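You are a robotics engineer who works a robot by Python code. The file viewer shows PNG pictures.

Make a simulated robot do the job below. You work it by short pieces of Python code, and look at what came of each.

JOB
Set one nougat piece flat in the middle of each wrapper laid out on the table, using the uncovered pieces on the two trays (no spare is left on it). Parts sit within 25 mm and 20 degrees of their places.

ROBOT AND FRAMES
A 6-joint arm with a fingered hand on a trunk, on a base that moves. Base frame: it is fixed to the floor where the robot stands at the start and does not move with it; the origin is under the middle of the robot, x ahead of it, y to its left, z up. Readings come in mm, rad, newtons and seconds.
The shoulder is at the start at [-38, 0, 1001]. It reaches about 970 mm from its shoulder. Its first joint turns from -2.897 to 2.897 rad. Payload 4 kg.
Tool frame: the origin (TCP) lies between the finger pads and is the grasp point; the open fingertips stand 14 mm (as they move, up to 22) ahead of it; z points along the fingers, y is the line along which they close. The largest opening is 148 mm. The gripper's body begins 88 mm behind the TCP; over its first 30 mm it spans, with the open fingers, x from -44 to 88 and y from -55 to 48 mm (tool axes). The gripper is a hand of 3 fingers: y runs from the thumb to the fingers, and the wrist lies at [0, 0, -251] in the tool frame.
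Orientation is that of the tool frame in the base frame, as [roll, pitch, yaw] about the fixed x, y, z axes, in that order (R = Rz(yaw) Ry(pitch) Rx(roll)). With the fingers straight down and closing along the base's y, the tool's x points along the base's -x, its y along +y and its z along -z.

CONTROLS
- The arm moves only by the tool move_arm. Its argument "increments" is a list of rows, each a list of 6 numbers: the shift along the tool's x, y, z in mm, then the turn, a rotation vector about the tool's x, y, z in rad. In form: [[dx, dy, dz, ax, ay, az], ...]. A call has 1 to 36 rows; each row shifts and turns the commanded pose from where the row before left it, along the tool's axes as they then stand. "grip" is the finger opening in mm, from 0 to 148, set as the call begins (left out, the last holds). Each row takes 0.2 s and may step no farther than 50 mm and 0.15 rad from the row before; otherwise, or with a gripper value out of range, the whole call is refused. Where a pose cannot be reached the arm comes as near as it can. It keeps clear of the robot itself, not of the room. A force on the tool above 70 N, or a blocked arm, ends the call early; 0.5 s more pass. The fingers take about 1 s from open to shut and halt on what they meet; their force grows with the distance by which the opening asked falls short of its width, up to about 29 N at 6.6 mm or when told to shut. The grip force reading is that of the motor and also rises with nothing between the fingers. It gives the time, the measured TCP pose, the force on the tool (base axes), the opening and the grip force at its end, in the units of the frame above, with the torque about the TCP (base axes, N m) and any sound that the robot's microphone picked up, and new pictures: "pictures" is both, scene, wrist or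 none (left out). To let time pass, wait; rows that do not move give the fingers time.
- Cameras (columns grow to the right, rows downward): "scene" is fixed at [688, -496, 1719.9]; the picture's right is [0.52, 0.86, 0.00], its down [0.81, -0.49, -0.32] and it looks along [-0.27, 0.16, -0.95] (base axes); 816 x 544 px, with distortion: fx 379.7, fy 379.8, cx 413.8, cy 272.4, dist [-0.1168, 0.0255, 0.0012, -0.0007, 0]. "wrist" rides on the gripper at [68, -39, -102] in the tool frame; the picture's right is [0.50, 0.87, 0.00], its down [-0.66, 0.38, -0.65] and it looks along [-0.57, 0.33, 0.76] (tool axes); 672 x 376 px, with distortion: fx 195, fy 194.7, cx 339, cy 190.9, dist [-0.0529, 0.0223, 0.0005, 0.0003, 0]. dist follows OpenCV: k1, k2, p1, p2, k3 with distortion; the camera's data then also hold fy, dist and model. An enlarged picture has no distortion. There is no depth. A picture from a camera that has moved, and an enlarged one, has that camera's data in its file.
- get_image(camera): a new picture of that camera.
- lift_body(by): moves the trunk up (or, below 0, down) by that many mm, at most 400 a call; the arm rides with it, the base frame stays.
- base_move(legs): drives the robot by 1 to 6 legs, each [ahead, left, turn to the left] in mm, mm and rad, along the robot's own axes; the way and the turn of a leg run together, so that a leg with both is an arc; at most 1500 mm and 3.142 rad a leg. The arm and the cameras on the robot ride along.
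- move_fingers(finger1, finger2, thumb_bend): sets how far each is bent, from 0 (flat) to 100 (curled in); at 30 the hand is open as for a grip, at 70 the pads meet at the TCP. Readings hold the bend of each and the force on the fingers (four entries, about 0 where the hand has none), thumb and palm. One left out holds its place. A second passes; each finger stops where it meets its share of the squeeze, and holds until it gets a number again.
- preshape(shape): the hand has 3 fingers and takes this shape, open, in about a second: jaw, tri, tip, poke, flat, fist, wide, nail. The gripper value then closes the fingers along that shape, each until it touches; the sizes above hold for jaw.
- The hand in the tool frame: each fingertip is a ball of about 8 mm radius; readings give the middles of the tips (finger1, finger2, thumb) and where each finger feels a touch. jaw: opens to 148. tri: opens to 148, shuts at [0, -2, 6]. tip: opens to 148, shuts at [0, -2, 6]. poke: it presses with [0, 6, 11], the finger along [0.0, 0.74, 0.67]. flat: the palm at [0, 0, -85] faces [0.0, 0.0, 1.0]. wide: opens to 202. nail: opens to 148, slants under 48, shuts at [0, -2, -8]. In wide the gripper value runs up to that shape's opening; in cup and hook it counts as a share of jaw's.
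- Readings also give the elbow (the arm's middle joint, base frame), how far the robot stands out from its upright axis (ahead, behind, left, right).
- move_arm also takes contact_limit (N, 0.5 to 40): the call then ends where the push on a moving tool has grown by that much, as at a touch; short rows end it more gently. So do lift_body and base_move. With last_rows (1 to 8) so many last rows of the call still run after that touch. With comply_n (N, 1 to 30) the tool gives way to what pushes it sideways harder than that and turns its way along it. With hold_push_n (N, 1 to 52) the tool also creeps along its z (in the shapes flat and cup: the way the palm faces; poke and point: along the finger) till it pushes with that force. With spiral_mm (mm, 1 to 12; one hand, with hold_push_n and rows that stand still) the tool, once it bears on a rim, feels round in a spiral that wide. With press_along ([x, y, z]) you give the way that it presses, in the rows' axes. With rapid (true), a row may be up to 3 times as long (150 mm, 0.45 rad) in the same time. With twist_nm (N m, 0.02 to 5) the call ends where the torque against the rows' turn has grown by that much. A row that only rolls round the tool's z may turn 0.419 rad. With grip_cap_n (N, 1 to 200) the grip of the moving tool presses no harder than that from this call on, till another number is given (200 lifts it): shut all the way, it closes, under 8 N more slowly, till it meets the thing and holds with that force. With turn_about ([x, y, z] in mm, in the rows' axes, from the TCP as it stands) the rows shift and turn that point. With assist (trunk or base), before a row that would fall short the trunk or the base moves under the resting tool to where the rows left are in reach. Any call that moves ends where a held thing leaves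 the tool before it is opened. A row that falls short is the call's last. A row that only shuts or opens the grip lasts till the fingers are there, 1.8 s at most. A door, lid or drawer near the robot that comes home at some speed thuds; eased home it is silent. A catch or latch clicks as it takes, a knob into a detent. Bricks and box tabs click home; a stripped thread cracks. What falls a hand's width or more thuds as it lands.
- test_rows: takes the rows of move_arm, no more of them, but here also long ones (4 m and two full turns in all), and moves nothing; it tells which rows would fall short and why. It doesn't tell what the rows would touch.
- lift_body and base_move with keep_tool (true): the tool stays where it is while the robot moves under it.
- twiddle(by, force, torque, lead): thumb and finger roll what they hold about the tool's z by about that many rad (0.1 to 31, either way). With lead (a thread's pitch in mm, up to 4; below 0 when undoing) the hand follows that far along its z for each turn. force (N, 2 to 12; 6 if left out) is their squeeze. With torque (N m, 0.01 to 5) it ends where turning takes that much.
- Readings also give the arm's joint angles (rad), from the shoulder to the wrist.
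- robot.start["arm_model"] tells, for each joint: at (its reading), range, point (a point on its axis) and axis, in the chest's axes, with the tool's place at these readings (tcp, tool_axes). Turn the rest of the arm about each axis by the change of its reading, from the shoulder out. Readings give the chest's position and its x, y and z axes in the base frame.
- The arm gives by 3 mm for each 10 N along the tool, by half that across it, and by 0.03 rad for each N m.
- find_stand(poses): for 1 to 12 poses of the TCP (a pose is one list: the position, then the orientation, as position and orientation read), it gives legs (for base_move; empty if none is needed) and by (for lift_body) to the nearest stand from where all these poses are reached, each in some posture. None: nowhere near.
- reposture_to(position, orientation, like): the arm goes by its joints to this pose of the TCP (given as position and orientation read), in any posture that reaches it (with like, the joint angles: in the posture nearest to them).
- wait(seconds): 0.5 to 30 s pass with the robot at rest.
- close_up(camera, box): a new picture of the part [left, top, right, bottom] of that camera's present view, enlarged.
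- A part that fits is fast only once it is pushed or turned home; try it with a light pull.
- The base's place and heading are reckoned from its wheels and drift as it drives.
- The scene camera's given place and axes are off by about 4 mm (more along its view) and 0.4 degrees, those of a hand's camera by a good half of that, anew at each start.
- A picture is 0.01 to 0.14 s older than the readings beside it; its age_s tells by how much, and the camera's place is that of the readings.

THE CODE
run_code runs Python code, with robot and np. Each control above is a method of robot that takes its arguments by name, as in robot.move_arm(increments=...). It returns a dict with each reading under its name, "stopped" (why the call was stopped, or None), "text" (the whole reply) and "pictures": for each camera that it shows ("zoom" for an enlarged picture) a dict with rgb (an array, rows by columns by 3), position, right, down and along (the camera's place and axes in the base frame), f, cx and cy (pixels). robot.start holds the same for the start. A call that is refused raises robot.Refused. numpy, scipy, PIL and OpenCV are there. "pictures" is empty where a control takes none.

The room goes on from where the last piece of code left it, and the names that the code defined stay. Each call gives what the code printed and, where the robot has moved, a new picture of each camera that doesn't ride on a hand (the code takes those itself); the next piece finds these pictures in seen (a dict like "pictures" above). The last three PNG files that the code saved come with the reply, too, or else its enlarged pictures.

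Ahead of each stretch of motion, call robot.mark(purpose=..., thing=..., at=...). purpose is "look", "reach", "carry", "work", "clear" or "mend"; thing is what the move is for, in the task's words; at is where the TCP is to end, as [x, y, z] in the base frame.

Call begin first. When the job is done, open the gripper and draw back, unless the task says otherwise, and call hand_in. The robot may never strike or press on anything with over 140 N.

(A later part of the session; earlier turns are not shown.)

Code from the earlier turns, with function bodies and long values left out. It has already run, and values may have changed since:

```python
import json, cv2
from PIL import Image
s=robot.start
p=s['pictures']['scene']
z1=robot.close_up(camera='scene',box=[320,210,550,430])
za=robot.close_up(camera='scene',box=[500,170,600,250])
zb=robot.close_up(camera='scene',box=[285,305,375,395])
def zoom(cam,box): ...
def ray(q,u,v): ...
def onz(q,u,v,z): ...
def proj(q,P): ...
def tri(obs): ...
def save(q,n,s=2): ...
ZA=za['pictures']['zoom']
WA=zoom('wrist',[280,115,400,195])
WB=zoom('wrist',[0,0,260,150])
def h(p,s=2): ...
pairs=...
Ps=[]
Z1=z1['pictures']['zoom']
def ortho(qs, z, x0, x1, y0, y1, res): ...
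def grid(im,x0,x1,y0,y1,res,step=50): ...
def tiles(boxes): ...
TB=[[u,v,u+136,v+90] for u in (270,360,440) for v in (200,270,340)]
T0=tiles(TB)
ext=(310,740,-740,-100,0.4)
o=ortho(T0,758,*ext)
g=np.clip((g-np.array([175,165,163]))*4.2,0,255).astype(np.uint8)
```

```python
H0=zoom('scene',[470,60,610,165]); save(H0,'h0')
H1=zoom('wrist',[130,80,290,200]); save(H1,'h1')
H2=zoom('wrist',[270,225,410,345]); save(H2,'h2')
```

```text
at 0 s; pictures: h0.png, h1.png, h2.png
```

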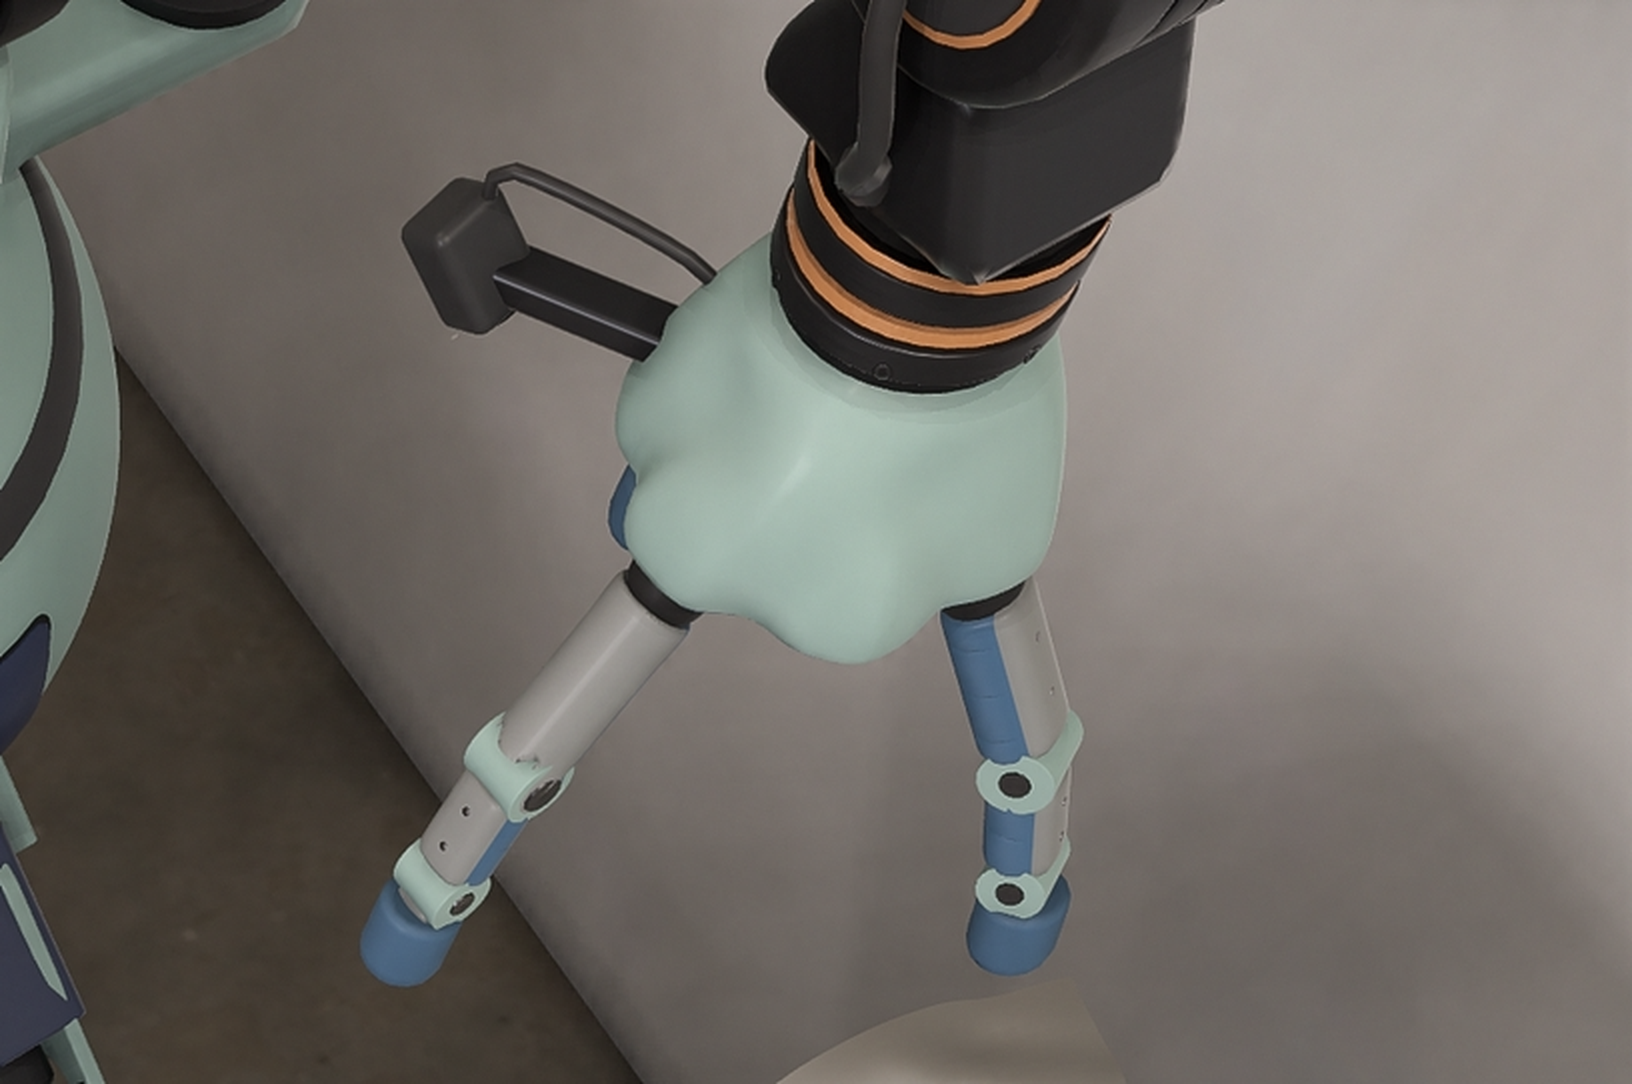

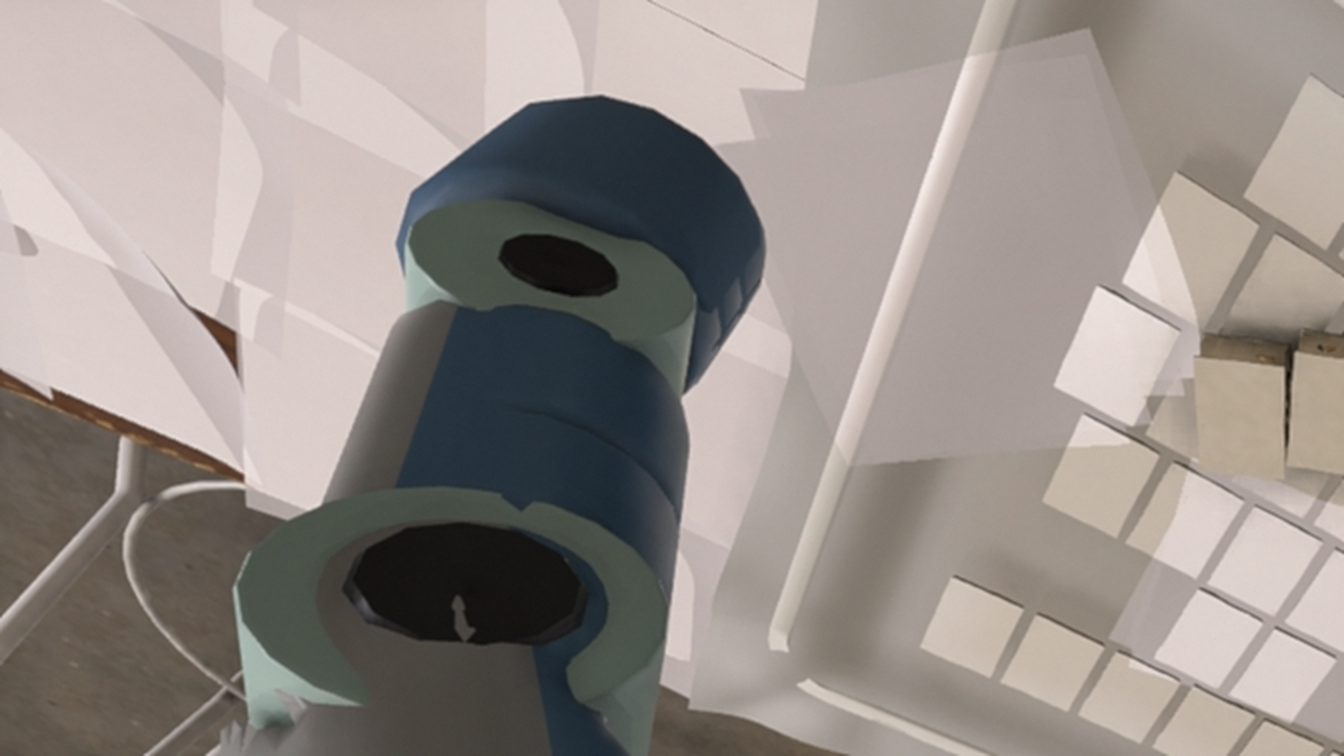

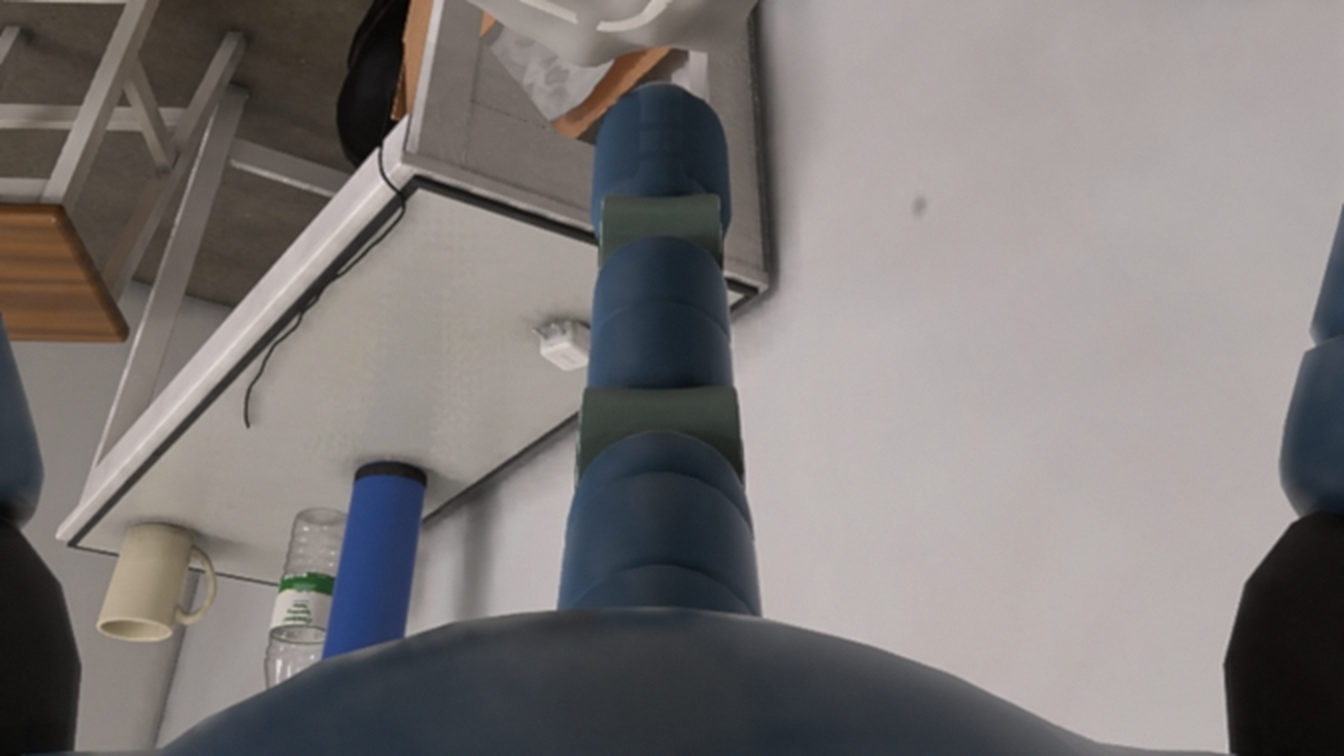

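```python
from scipy.spatial.transform import Rotation as Rot
WC={'11':[(549,48),(780,57),(768,308),(533,298)],'12':[(710,80),(944,53),(961,307),(731,331)],'13':[(899,92),(1135,66),(1150,322),(920,344)],
'14':[(1079,100),(1315,75),(1330,330),(1101,352)],'15':[(1241,116),(1472,114),(1473,364),(1243,367)],
'21':[(538,230),(770,236),(757,490),(528,481)],'22':[(733,292),(968,294),(958,549),(726,543)],'23':[(938,304),(1176,300),(1165,557),(935,555)],
'24':[(1118,325),(1358,331),(1338,586),(1105,575)],'25':[(1271,367),(1501,366),(1503,616),(1272,618)],
'31':[(560,460),(791,472),(775,720),(547,710)],'32':[(741,509),(975,513),(965,765),(735,758)],'33':[(935,524),(1168,541),(1140,795),(912,775)],
'34':[(1118,503),(1352,533),(1315,783),(1085,752)],'35':[(1280,558),(1509,576),(1490,826),(1259,807)],
'41':[(172,595),(399,629),(362,876),(136,841)],'42':[(363,632),(587,622),(591,876),(371,881)],'43':[(541,652),(757,642),(796,883),(569,897)],
'44':[(746,679),(970,683),(970,933),(740,927)],'45':[(911,683),(1139,707),(1117,953),(886,931)],'46':[(1105,740),(1343,755),(1326,1007),(1094,990)],'47':[(1273,777),(1515,788),(1491,1039),(1260,1026)]}
WR={}
for k,c in WC.items():
    c=np.array(c,float);xy=np.stack([310+.4*c[:,1],-740+.4*c[:,0]],1)
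    a=(xy[3]-xy[0])+(xy[2]-xy[1]); b=(xy[1]-xy[0])+(xy[2]-xy[3])
    ang=(np.degrees(np.arctan2(a[1],a[0]))+np.degrees(np.arctan2(b[1],b[0]))-90)/2
    WR[k]=(xy.mean(0),ang,xy);print(k,xy.mean(0).round(0),round(ang,1),np.linalg.norm(a)/2//1,np.linalg.norm(b)/2//1)
def Rdown(psi):  # psi deg: turn about base z from the start orientation
    return Rot.from_euler('z',psi,degrees=True).as_matrix()@np.diag([-1.,1,-1])
def rpy(R): return Rot.from_matrix(R).as_euler('xyz').tolist()
def P6(x,y,z,psi=0): return [x,y,z]+rpy(Rdown(psi))
for ps in ([P6(673,-186,780),P6(659,-253,780),P6(457,157,795),P6(417,136,850)],
           [P6(673,-186,780),P6(659,-253,780),P6(457,157,795),P6(604,-633,780),P6(510,-665,780),P6(400,-665,850),P6(380,-400,780),P6(632,-400,780)],
           [P6(604,-633,780),P6(510,-665,780),P6(400,-665,850),P6(380,-400,780),P6(637,-335,780)]):
    r=robot.find_stand(poses=ps);print(r['text'])
print(onz(p,283,250,0),onz(p,283,250,200),onz(p,420,222,0),onz(p,460,205,0))
G=zoom('scene',[200,20,520,320]);save(G,'g')
```

```text
11 [ 381. -477.] -2.8 100.0 93.0
12 [ 387. -405.] 5.3 101.0 93.0
13 [ 392. -330.] 5.0 101.0 93.0
14 [ 396. -258.] 5.0 101.0 93.0
15 [ 406. -197.] 0.5 100.0 92.0
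21 [ 454. -481.] -2.2 101.0 92.0
22 [ 478. -401.] -1.5 101.0 93.0
23 [ 482. -319.] -0.7 101.0 93.0
24 [ 492. -248.] -2.9 101.0 94.0
25 [ 507. -185.] 0.4 100.0 92.0
31 [ 546. -473.] -3.0 99.0 91.0
32 [ 564. -398.] -1.6 100.0 92.0
33 [ 574. -324.] -5.2 101.0 92.0
34 [ 567. -253.] -7.7 100.0 93.0
35 [ 587. -186.] -4.6 100.0 92.0
41 [ 604. -633.] -8.5 99.0 91.0
42 [ 611. -549.] 1.7 100.0 88.0
43 [ 617. -474.] 5.5 98.0 88.0
44 [ 632. -397.] -1.0 99.0 90.0
45 [ 637. -335.] -5.6 99.0 92.0
46 [ 659. -253.] -3.5 100.0 94.0
47 [ 673. -186.] -3.6 100.0 94.0
legs: [[150.0, -75.0, 0.0]]
by: 0.0
legs: [[150.0, -300.0, 0.0]]
by: 0.0
legs: [[150.0, -300.0, 0.0]]
by: 0.0
[-242.05673936 -690.57502376    0.        ] [-133.90431895 -667.94870551  200.        ] [-20.07333755 -32.80813588   0.        ] [  2.72899251 193.13572539   0.        ]
at 0 s; pictures: scene, g.png
```

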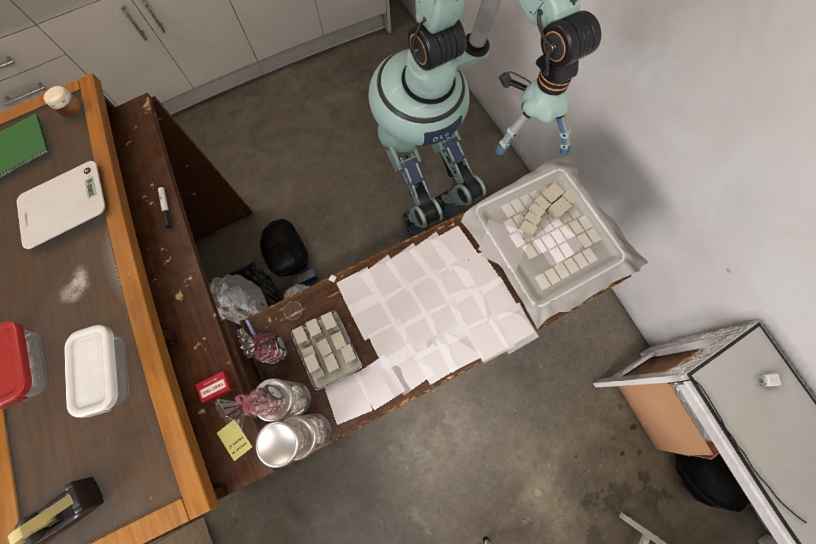

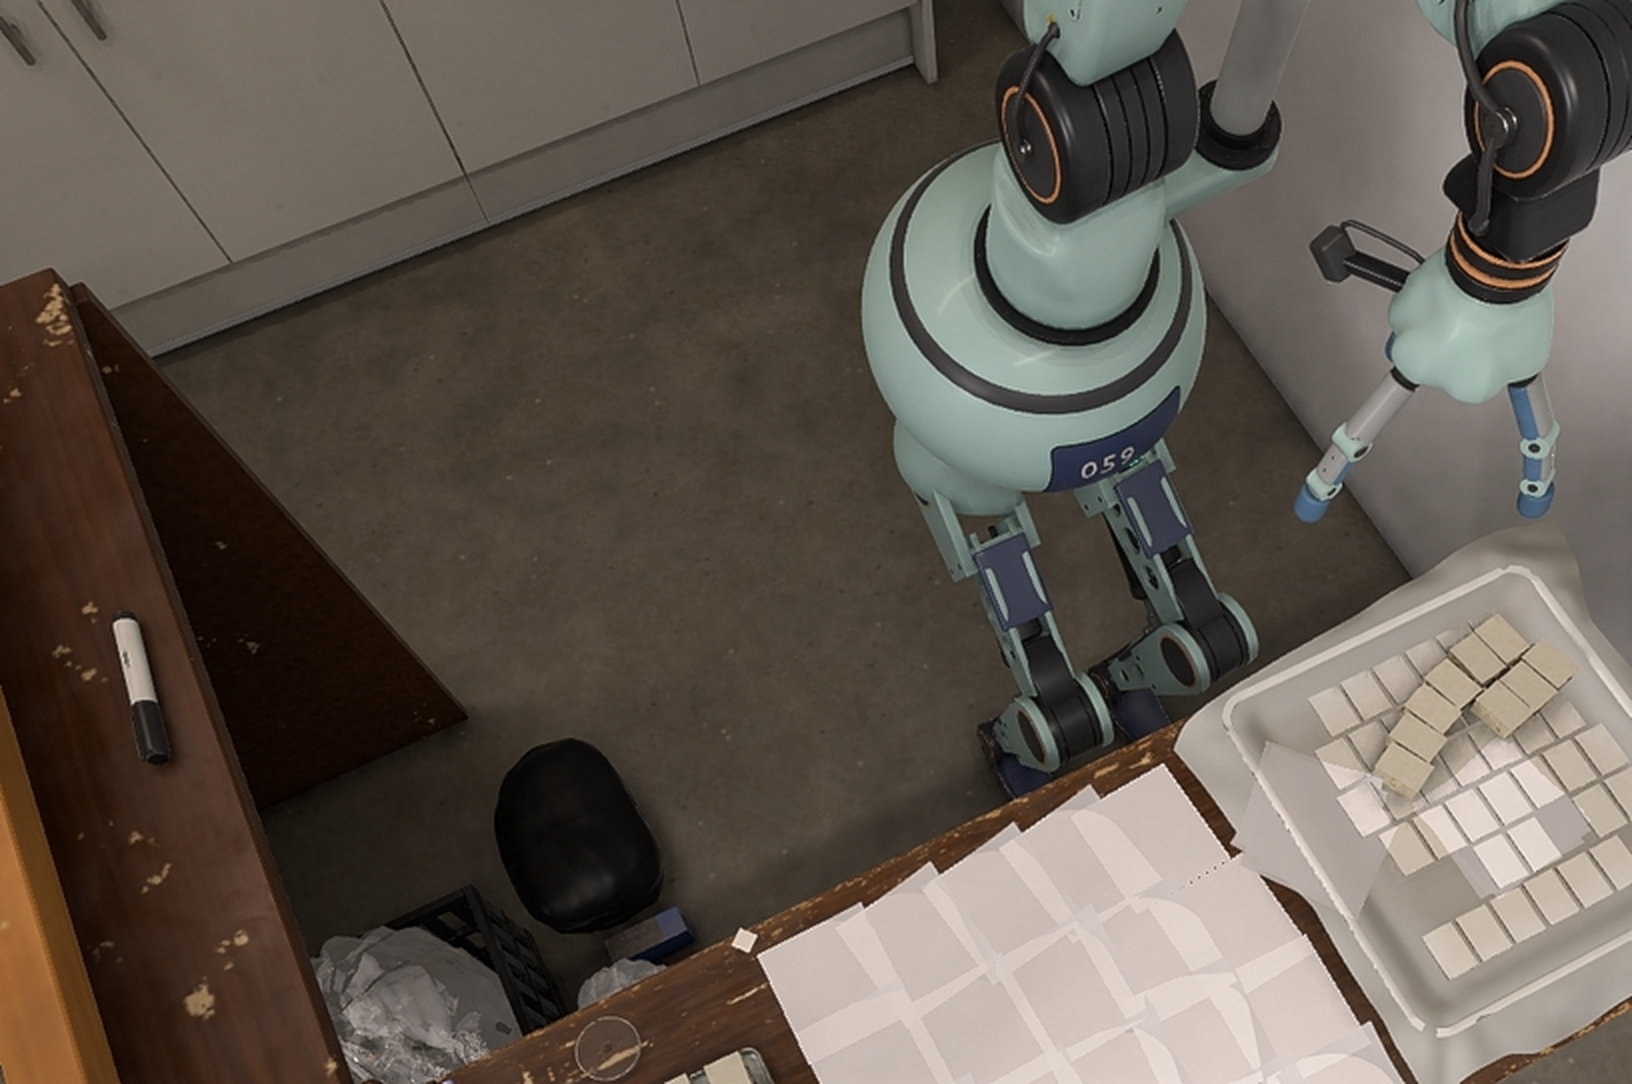

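```python
def Rof(r): return Rot.from_euler('xyz',r['orientation']).as_matrix()
def tipsW(r): return np.array(r['position'])+np.array(r['fingertips'])@Rof(r).T
def drawball(im,q,C,rad,s=2,col=(255,0,0)):
    d=C-q['position'];L=np.linalg.norm(d);d=d/L
    a=np.cross(d,[0.3,0.1,1]);a/=np.linalg.norm(a);b=np.cross(d,a)
    t=np.linspace(0,2*np.pi,60)[:,None]
    pts=proj(q,C+rad*(np.cos(t)*a+np.sin(t)*b))
    cv2.polylines(im,[(((pts+.5)*s-.5)*16).astype(np.int32)],True,col,1,cv2.LINE_AA,4)
def up(q,s=2): 
    im=q['rgb'];return np.array(Image.fromarray(im).resize((im.shape[1]*s,im.shape[0]*s),Image.LANCZOS))
for n,q in (('h0',H0),('h1',H1),('h2',H2)):
    im=up(q)
    for C in tipsW(s): drawball(im,q,C,8)
    Image.fromarray(im).save(n+'.png')
print(H0['f'])
o_,d_=ray(G,*h((1035,320)));C=o_+d_*(0-o_[1])/d_[1];print('body',C,86/G['f']*((C-o_)@G['along']))
for uv,y in (((1070,730),-90),((1230,650),90)):
    o_,d_=ray(G,*h(uv));print(o_+d_*(y-o_[1])/d_[1])
```

```text
1720.1
body [-99.73038389   0.         756.84238682] 164.7393865595424
[136.57025554 -90.         391.40681087]
[179.73695945  90.         476.30145662]
at 0 s; pictures: h0.png, h1.png, h2.png
```

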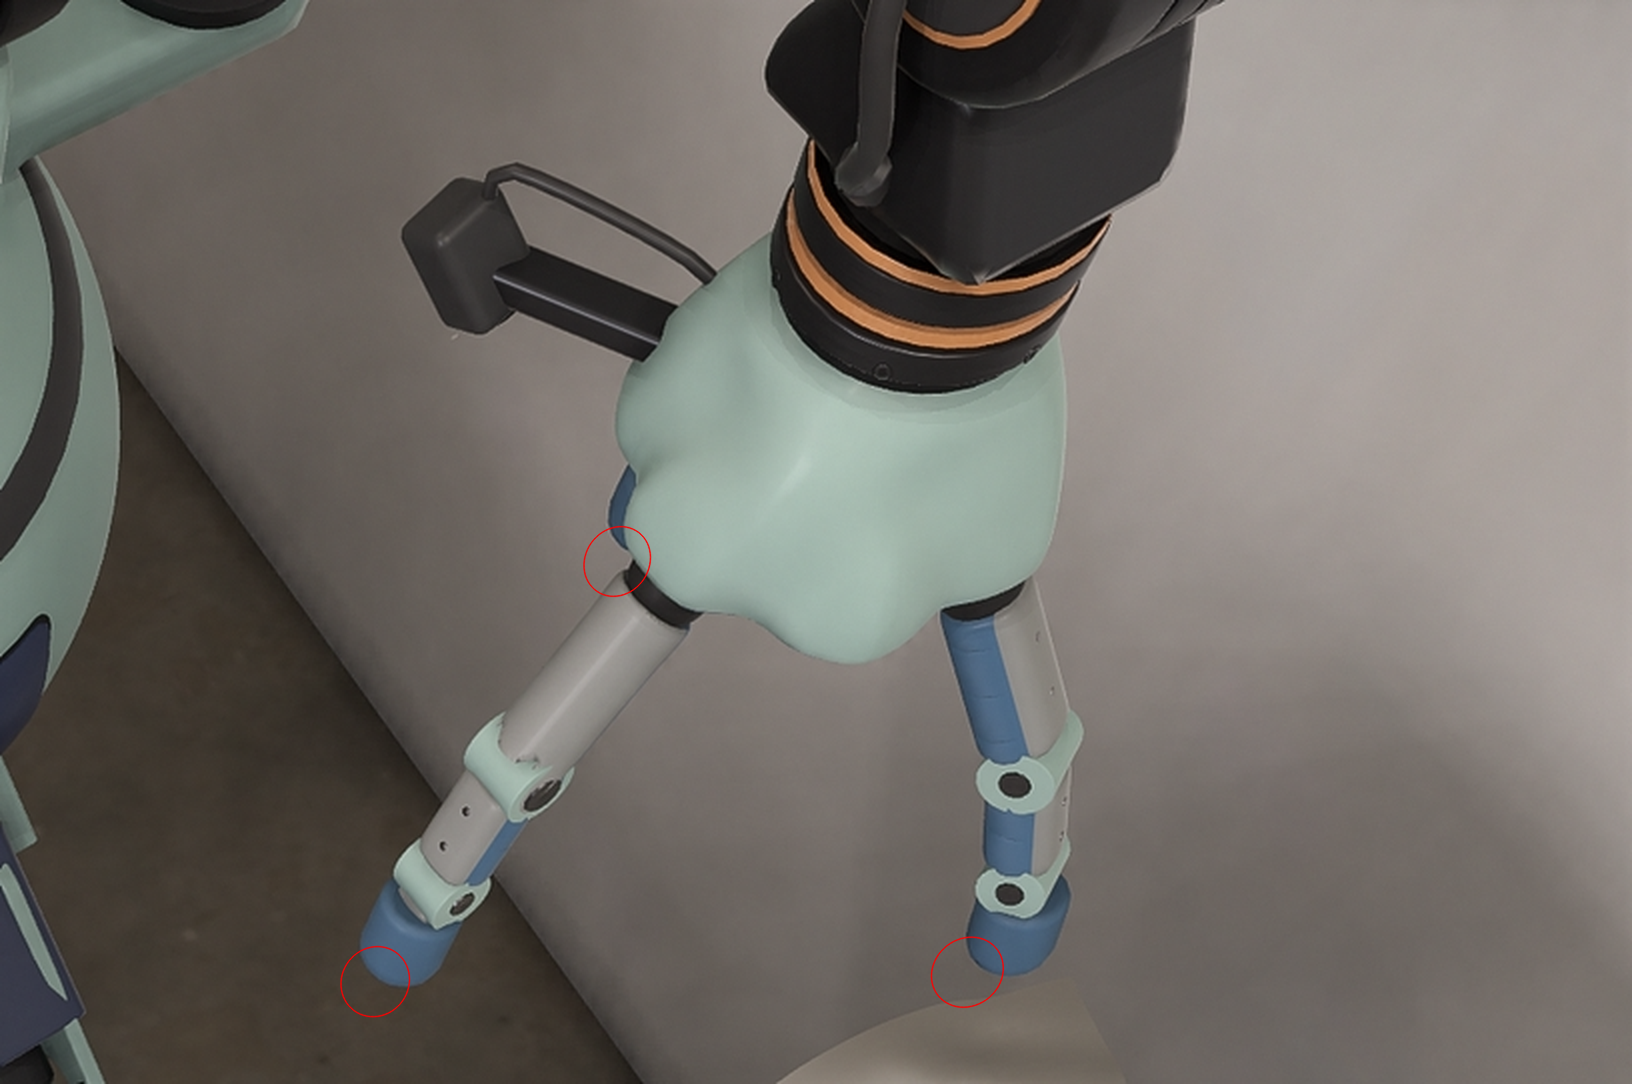

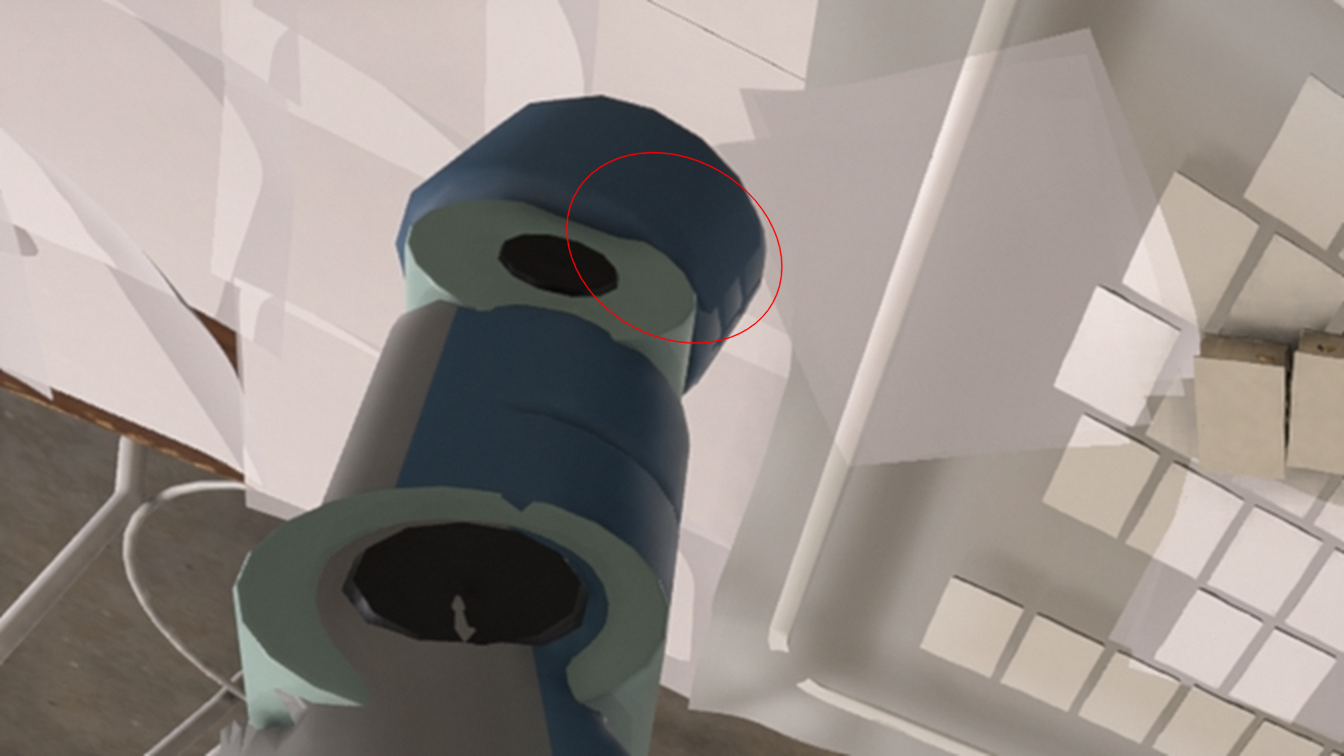

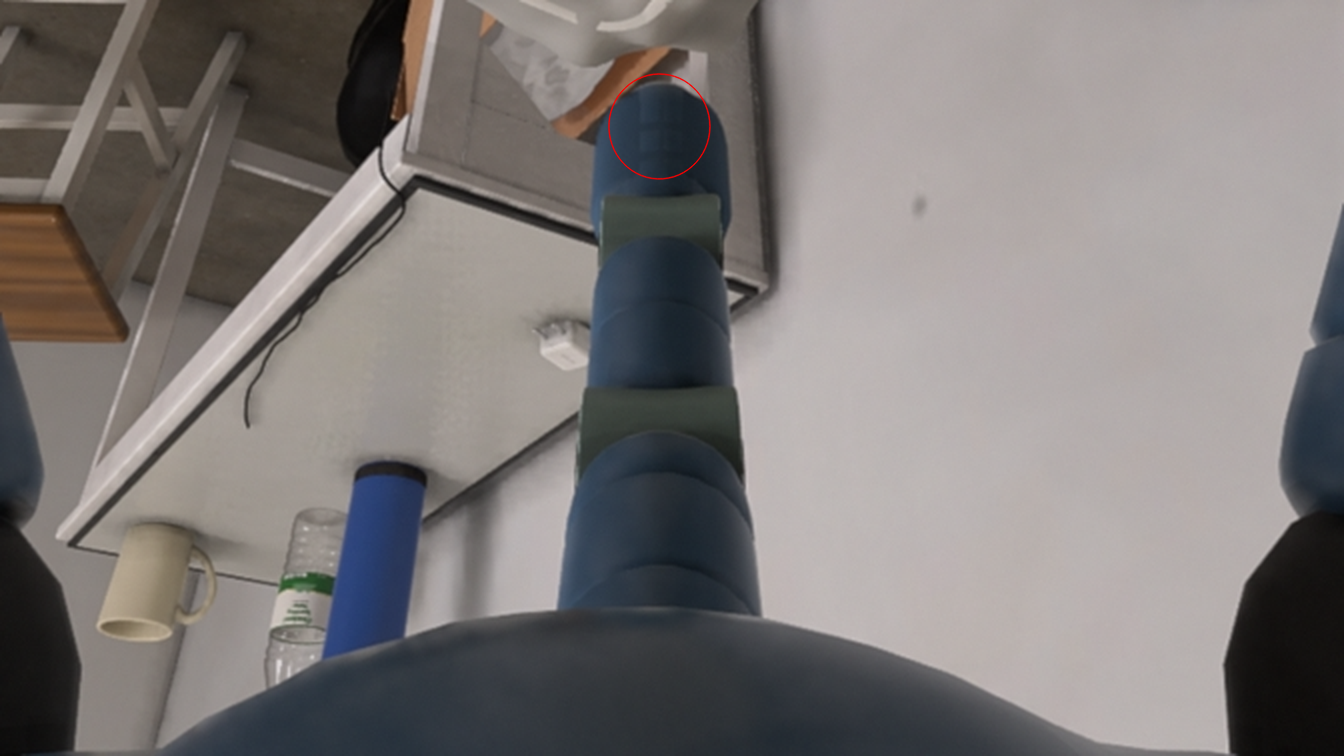

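```python
from scipy.spatial.transform import Slerp
CMD={'p':np.array(s['position'],float),'R':Rof(s)}
LOG=[]
def sync(r): CMD['p']=np.array(r['position'],float);CMD['R']=Rof(r)
def to_rows(poses):
    p0,R0=CMD['p'],CMD['R'];rows=[]
    for p1,R1 in poses:
        rows.append(list(R0.T@(p1-p0))+list(Rot.from_matrix(R0.T@R1).as_rotvec()));p0,R0=p1,R1
    return [[float(v) for v in r] for r in rows]
def curve(pts,rad=40):
    pts=[np.array(q,float) for q in pts];out=[pts[0]]
    for i in range(1,len(pts)-1):
        a,b,c=pts[i-1:i+2];la=np.linalg.norm(b-a);lc=np.linalg.norm(c-b)
        ra=min(rad,la*(0.6 if i==1 else .5));rc=min(rad,lc*(0.6 if i==len(pts)-2 else .5))
        A=b+(a-b)/max(la,1e-9)*ra;C=b+(c-b)/max(lc,1e-9)*rc
        for t in np.linspace(0,1,15): out.append((1-t)**2*A+2*t*(1-t)*b+t*t*C)
    out.append(pts[-1]);out=np.array(out)
    S=np.r_[0,np.cumsum(np.linalg.norm(np.diff(out,axis=0),axis=1)+1e-9)]
    return out,S
def plan(wps,R1=None,vmax=46,acc=14,v0=10,v1=6,rad=40,r0=0,r1=0):
    """poses along a rounded path; the turn is spread from r0 mm after the start to r1 mm before the end"""
    R0=CMD['R'];R1=R0 if R1 is None else R1
    out,S=curve([CMD['p']]+list(wps),rad);L=S[-1]
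    ang=Rot.from_matrix(R0.T@R1).magnitude();Lr=max(L-r0-r1,1e-6)
    ss=np.linspace(0,L,600)
    v=np.minimum(vmax,np.minimum(np.sqrt(v0**2+2*acc*ss),np.sqrt(v1**2+2*acc*(L-ss))))
    if ang>1e-4: v=np.where((ss>=r0-1e-6)&(ss<=L-r1+1e-6),np.minimum(v,0.14*Lr/ang),v)
    T=np.r_[0,np.cumsum(np.diff(ss)/v[1:])];n=max(1,int(np.ceil(T[-1])))
    sk=np.interp(np.linspace(0,T[-1],n+1)[1:],T,ss)
    sl=Slerp([0,1],Rot.from_matrix([R0,R1]))
    return [(np.array([np.interp(x,S,out[:,j]) for j in range(3)]),sl(np.clip((x-r0)/Lr,0,1)).as_matrix()) for x in sk]
def brief(r):
    print('t',r['clock'],'stop',r['stopped'],'pos',r['position'],'err',(np.array(r['position'])-CMD['p']).round(1),'rot',np.degrees(Rot.from_matrix(Rof(r)@CMD['R'].T).as_rotvec()).round(2),'F',r['force'],'w',r['grip_width'],'ff',r['finger_force'],r['finger forces'],r['fingertips'],{k:v for k,v in r.items() if 'touch' in k or 'sound' in k or 'heard' in k})
def run(poses,**kw):
    rows=to_rows(poses)
    r=robot.move_arm(increments=rows,**kw);LOG.append(r)
    CMD['p'],CMD['R']=poses[-1][0].copy(),poses[-1][1].copy()
    brief(r)
    if r['stopped']: sync(r)
    return r
def still(n): return [(CMD['p'].copy(),CMD['R'].copy())]*n
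psi=23.7;R=Rdown(psi)
c=np.array([469.5,-4.2,0]);tcp=c-R@np.array([0,15.9,0]);tcp[2]=850
ps=plan([tcp+[0,0,45],tcp],R,r1=20)
print(len(ps),robot.test_rows(increments=to_rows(ps))['text'])
robot.mark(purpose='reach',thing='nougat piece on the big tray',at=[float(tcp[0]),float(tcp[1]),800.])
r=run(ps,grip=59,pictures='wrist');print(r['text'])
W1=r['pictures']['wrist'];save(W1,'w')
def zoomat(cam,q,P,hw):
    u,v=proj(q,P);asp=q['rgb'].shape[0]/q['rgb'].shape[1]
    H_,W_=q['rgb'].shape[:2]
    u=min(max(u,hw),W_-hw);v=min(max(v,hw*asp),H_-hw*asp)
    return zoom(cam,[float(u-hw),float(v-hw*asp),float(u+hw),float(v+hw*asp)])
V1a=zoomat('wrist',W1,[462,10,790],80);save(V1a,'v1a')
V1b=zoomat('wrist',W1,[440,120,790],80);save(V1b,'v1b')
```

```text
8 every row is in reach
fingertips at the last pose, as now bent (base frame): [[393.0, -10.0, 843.0], [523.0, 47.0, 843.0], [507.0, -94.0, 843.0]]
t 2.1 stop None pos [471.8, -17.3, 849.7] err [-4.1  1.5 -0.3] rot [ 0.04  0.14 -0.  ] F [0.5, 0.1, 0.4] w 56.4 ff 0.1 [0.0, 0.0, 0.0, 0.0, 0.0, 0.0] [[29.1, 17.2, 5.2], [-29.0, 17.8, 4.9], [-0.4, -35.8, 5.2]] {}
clock: 2.1
position: [471.8, -17.3, 849.7]
orientation: [3.14, -0.002, -2.728]
force: [0.5, 0.1, 0.4]
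torque: [0.01, 0.01, 0.01]
grip_width: 56.4
finger_force: 0.1
shape: jaw
bend: [56.0, 56.0, 54.0]
finger forces: [0.0, 0.0, 0.0, 0.0, 0.0, 0.0]
fingertips: [[29.1, 17.2, 5.2], [-29.0, 17.8, 4.9], [-0.4, -35.8, 5.2]]
joint angles: [0.037, 0.349, 0.0, 1.751, 0.01, 0.848, -2.03]
elbow: [187.8, -3.4, 1301.9]
joints allow a turn about the tool's z of: [4.887, -0.873]
trunk travel left (down, up): [-150.0, 167.0]
robot x, y, heading: [2.1, 0.5, -0.001]
stands out: [522.0, 316.0, 356.0, 260.0]
chest position: [-66.5, 0.2, 1006.9]
chest axes: [[0.9806, 0.0, -0.196], [0.0, 1.0, 0.0], [0.196, 0.0, 0.9806]]
at 2 s; pictures: scene, w.png, v1a.png, v1b.png
```

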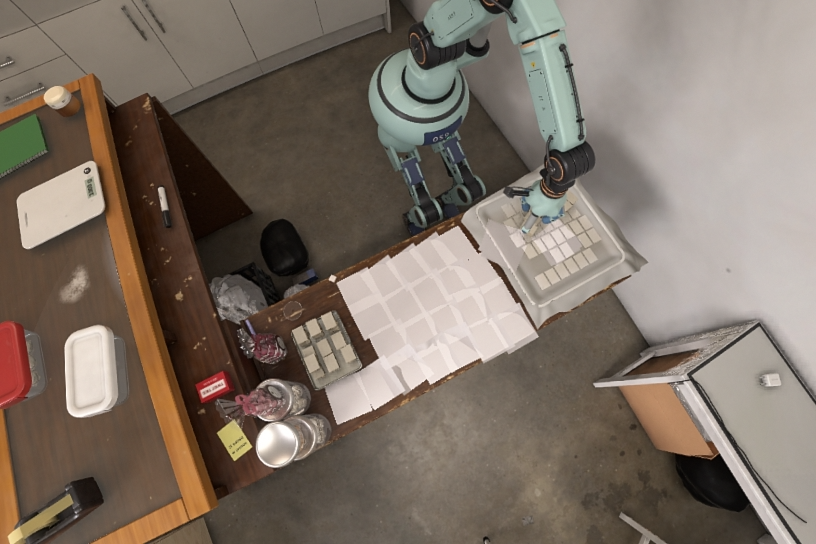

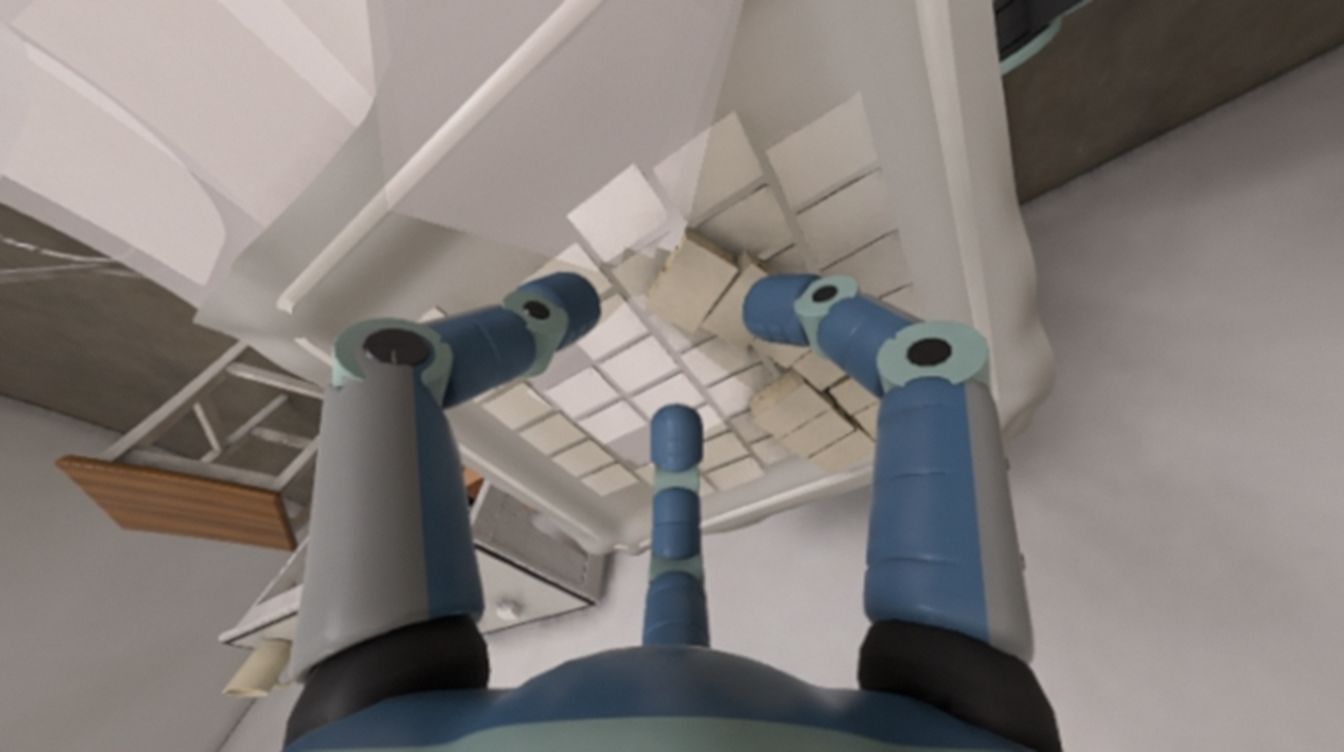

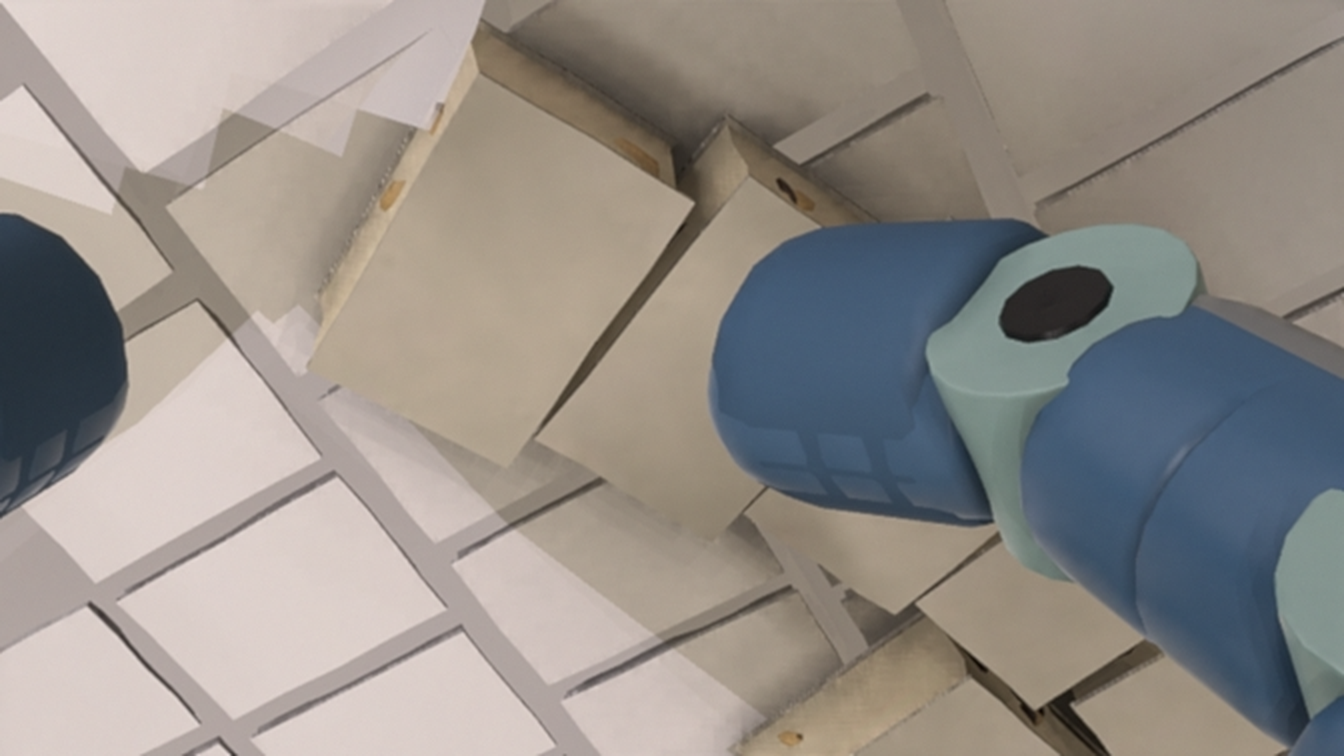

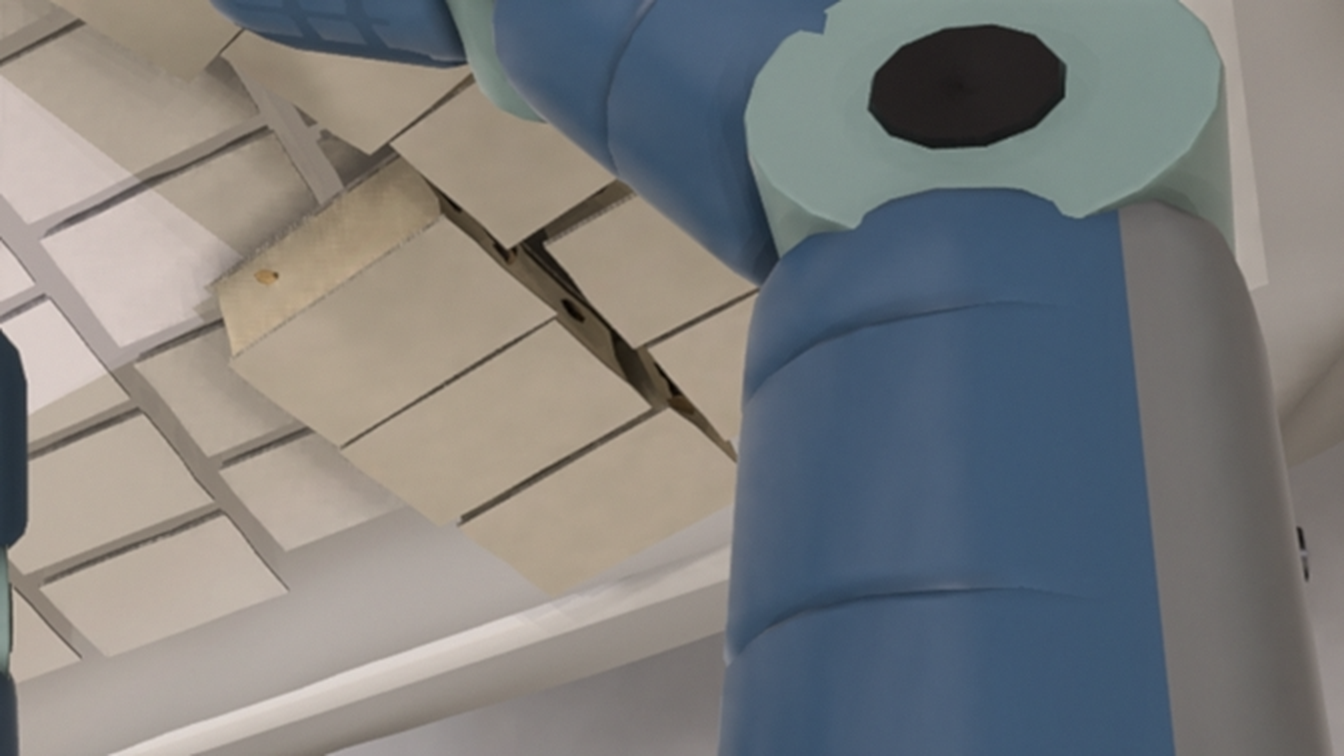

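```python
g=robot.get_image(camera='wrist');print(g['text']);print(g['pictures']['wrist']['position'],W1['position'],V1a['position'])
R_=Rof(r);p_=np.array(r['position'])
def fingerpt(q,uv,ang,off,rr):
    o_,d_=ray(q,*uv);R_=Rof(rr);o_=R_.T@(o_-np.array(rr['position']));d_=R_.T@d_
    e=np.array([np.cos(ang),np.sin(ang),0]);n=np.array([np.sin(ang),-np.cos(ang),0])
    if n@o_<0:n=-n
    P=o_+d_*(off-n@o_)/(n@d_);return round(P@e,1),round(P[2],1)
a1=np.radians(30)
for off in (9,10.5):
    print('DIP',fingerpt(V1a,h((1056,303)),a1,off,r),'PIP',fingerpt(V1b,h((967,86)),a1,off,r))
    print('open thumb DIP',fingerpt(H1,h((558,264)),-np.pi/2,off,s),'PIP',fingerpt(H1,h((465,582)),-np.pi/2,off,s))
for a,b in zip([(226,194),(365,210),(362,382),(233,370),(79,87)],[(478,72),(694,204),(507,468),(306,368)]):
    print(tri([(WA,*h(a)),(V1a,*h(b))]))
S1=zoomat('scene',p,[470,-20,870],68);save(S1,'s1')
V1c=zoomat('wrist',W1,tipsW(r)[0]+[-8,-3,15],80);im=up(V1c)
for C in tipsW(r): drawball(im,V1c,C,8)
Image.fromarray(im).save('v1c.png')
```

```text
taken
[426.1 -82.4 951.1] [426.1 -82.4 951.1] [426.1 -82.4 951.1]
DIP (np.float64(47.3), np.float64(-10.7)) PIP (np.float64(58.0), np.float64(-43.2))
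open thumb DIP (np.float64(80.9), np.float64(-15.7)) PIP (np.float64(69.1), np.float64(-47.0))
DIP (np.float64(47.1), np.float64(-13.0)) PIP (np.float64(57.5), np.float64(-44.6))
open thumb DIP (np.float64(79.8), np.float64(-17.8)) PIP (np.float64(68.4), np.float64(-48.3))
(array([461.12093584, -28.21861059, 779.15891702]), [np.float64(0.3451078096222371), np.float64(0.34510780962231774)])
(array([449.87915225,  -2.1204417 , 779.88081483]), [np.float64(0.15555857092144415), np.float64(0.15555857092131292)])
(array([486.49620107,  13.65373836, 781.198707  ]), [np.float64(0.04387225523581816), np.float64(0.04387225523587681)])
(array([498.30628144, -11.89899957, 780.22437361]), [np.float64(0.1773524785456191), np.float64(0.17735247854546055)])
at 2 s; pictures: s1.png, v1c.png
```

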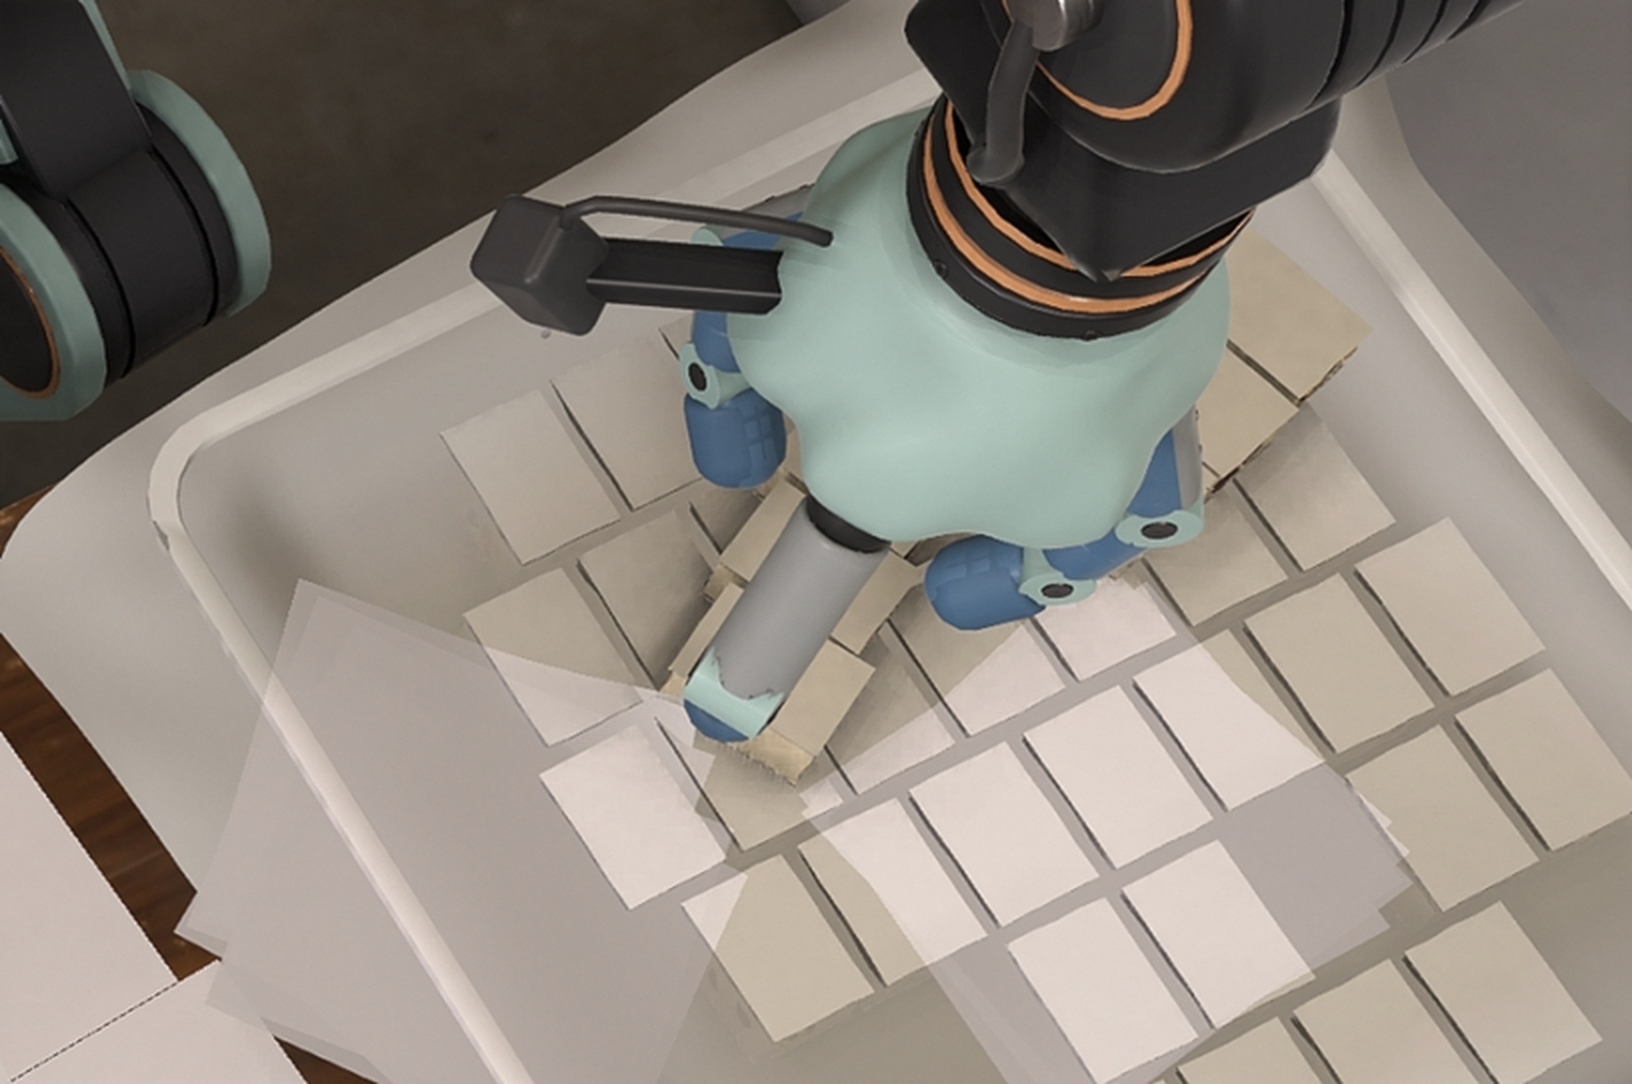

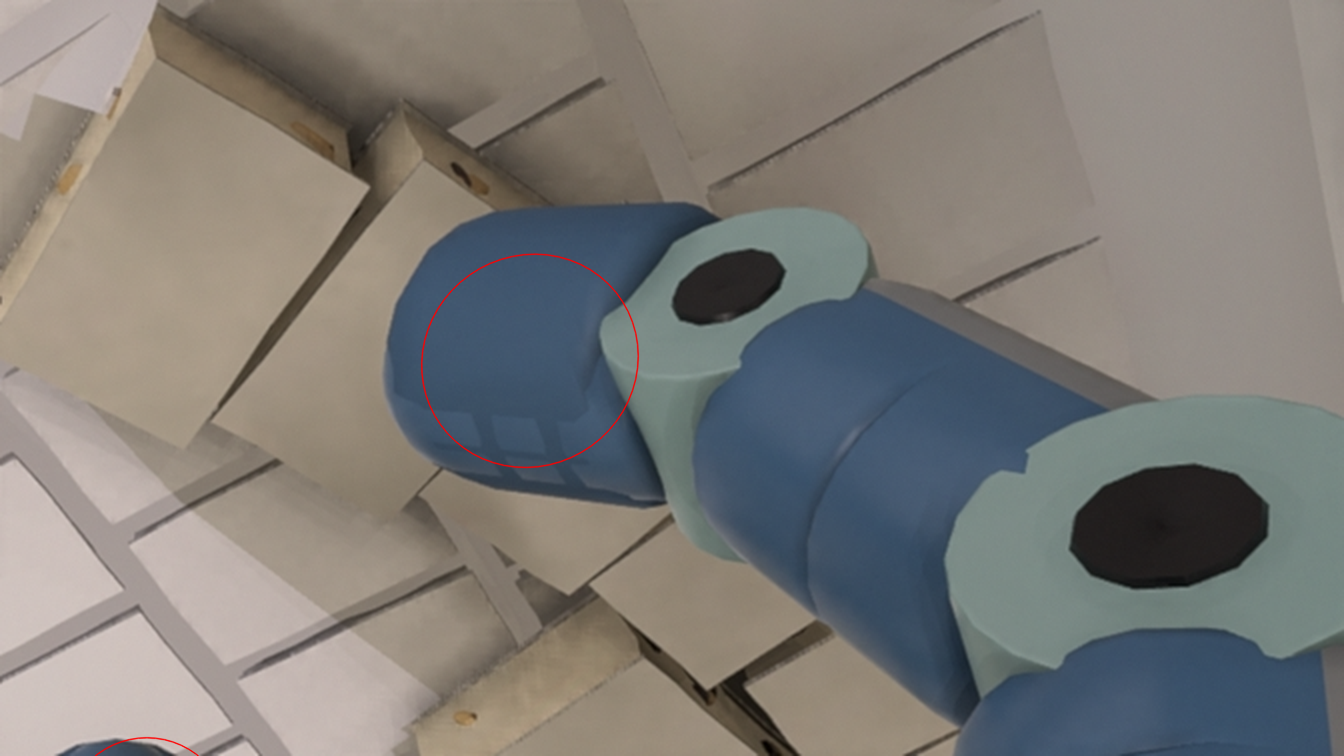

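```python
V1d=zoom('wrist',[270,30,470,142]);save(V1d,'v1d')
V1e=zoom('wrist',[230,160,400,256]);save(V1e,'v1e')
V1f=zoom('wrist',[0,0,300,168]);save(V1f,'v1f')
```

```text
at 2 s; pictures: v1d.png, v1e.png, v1f.png
```

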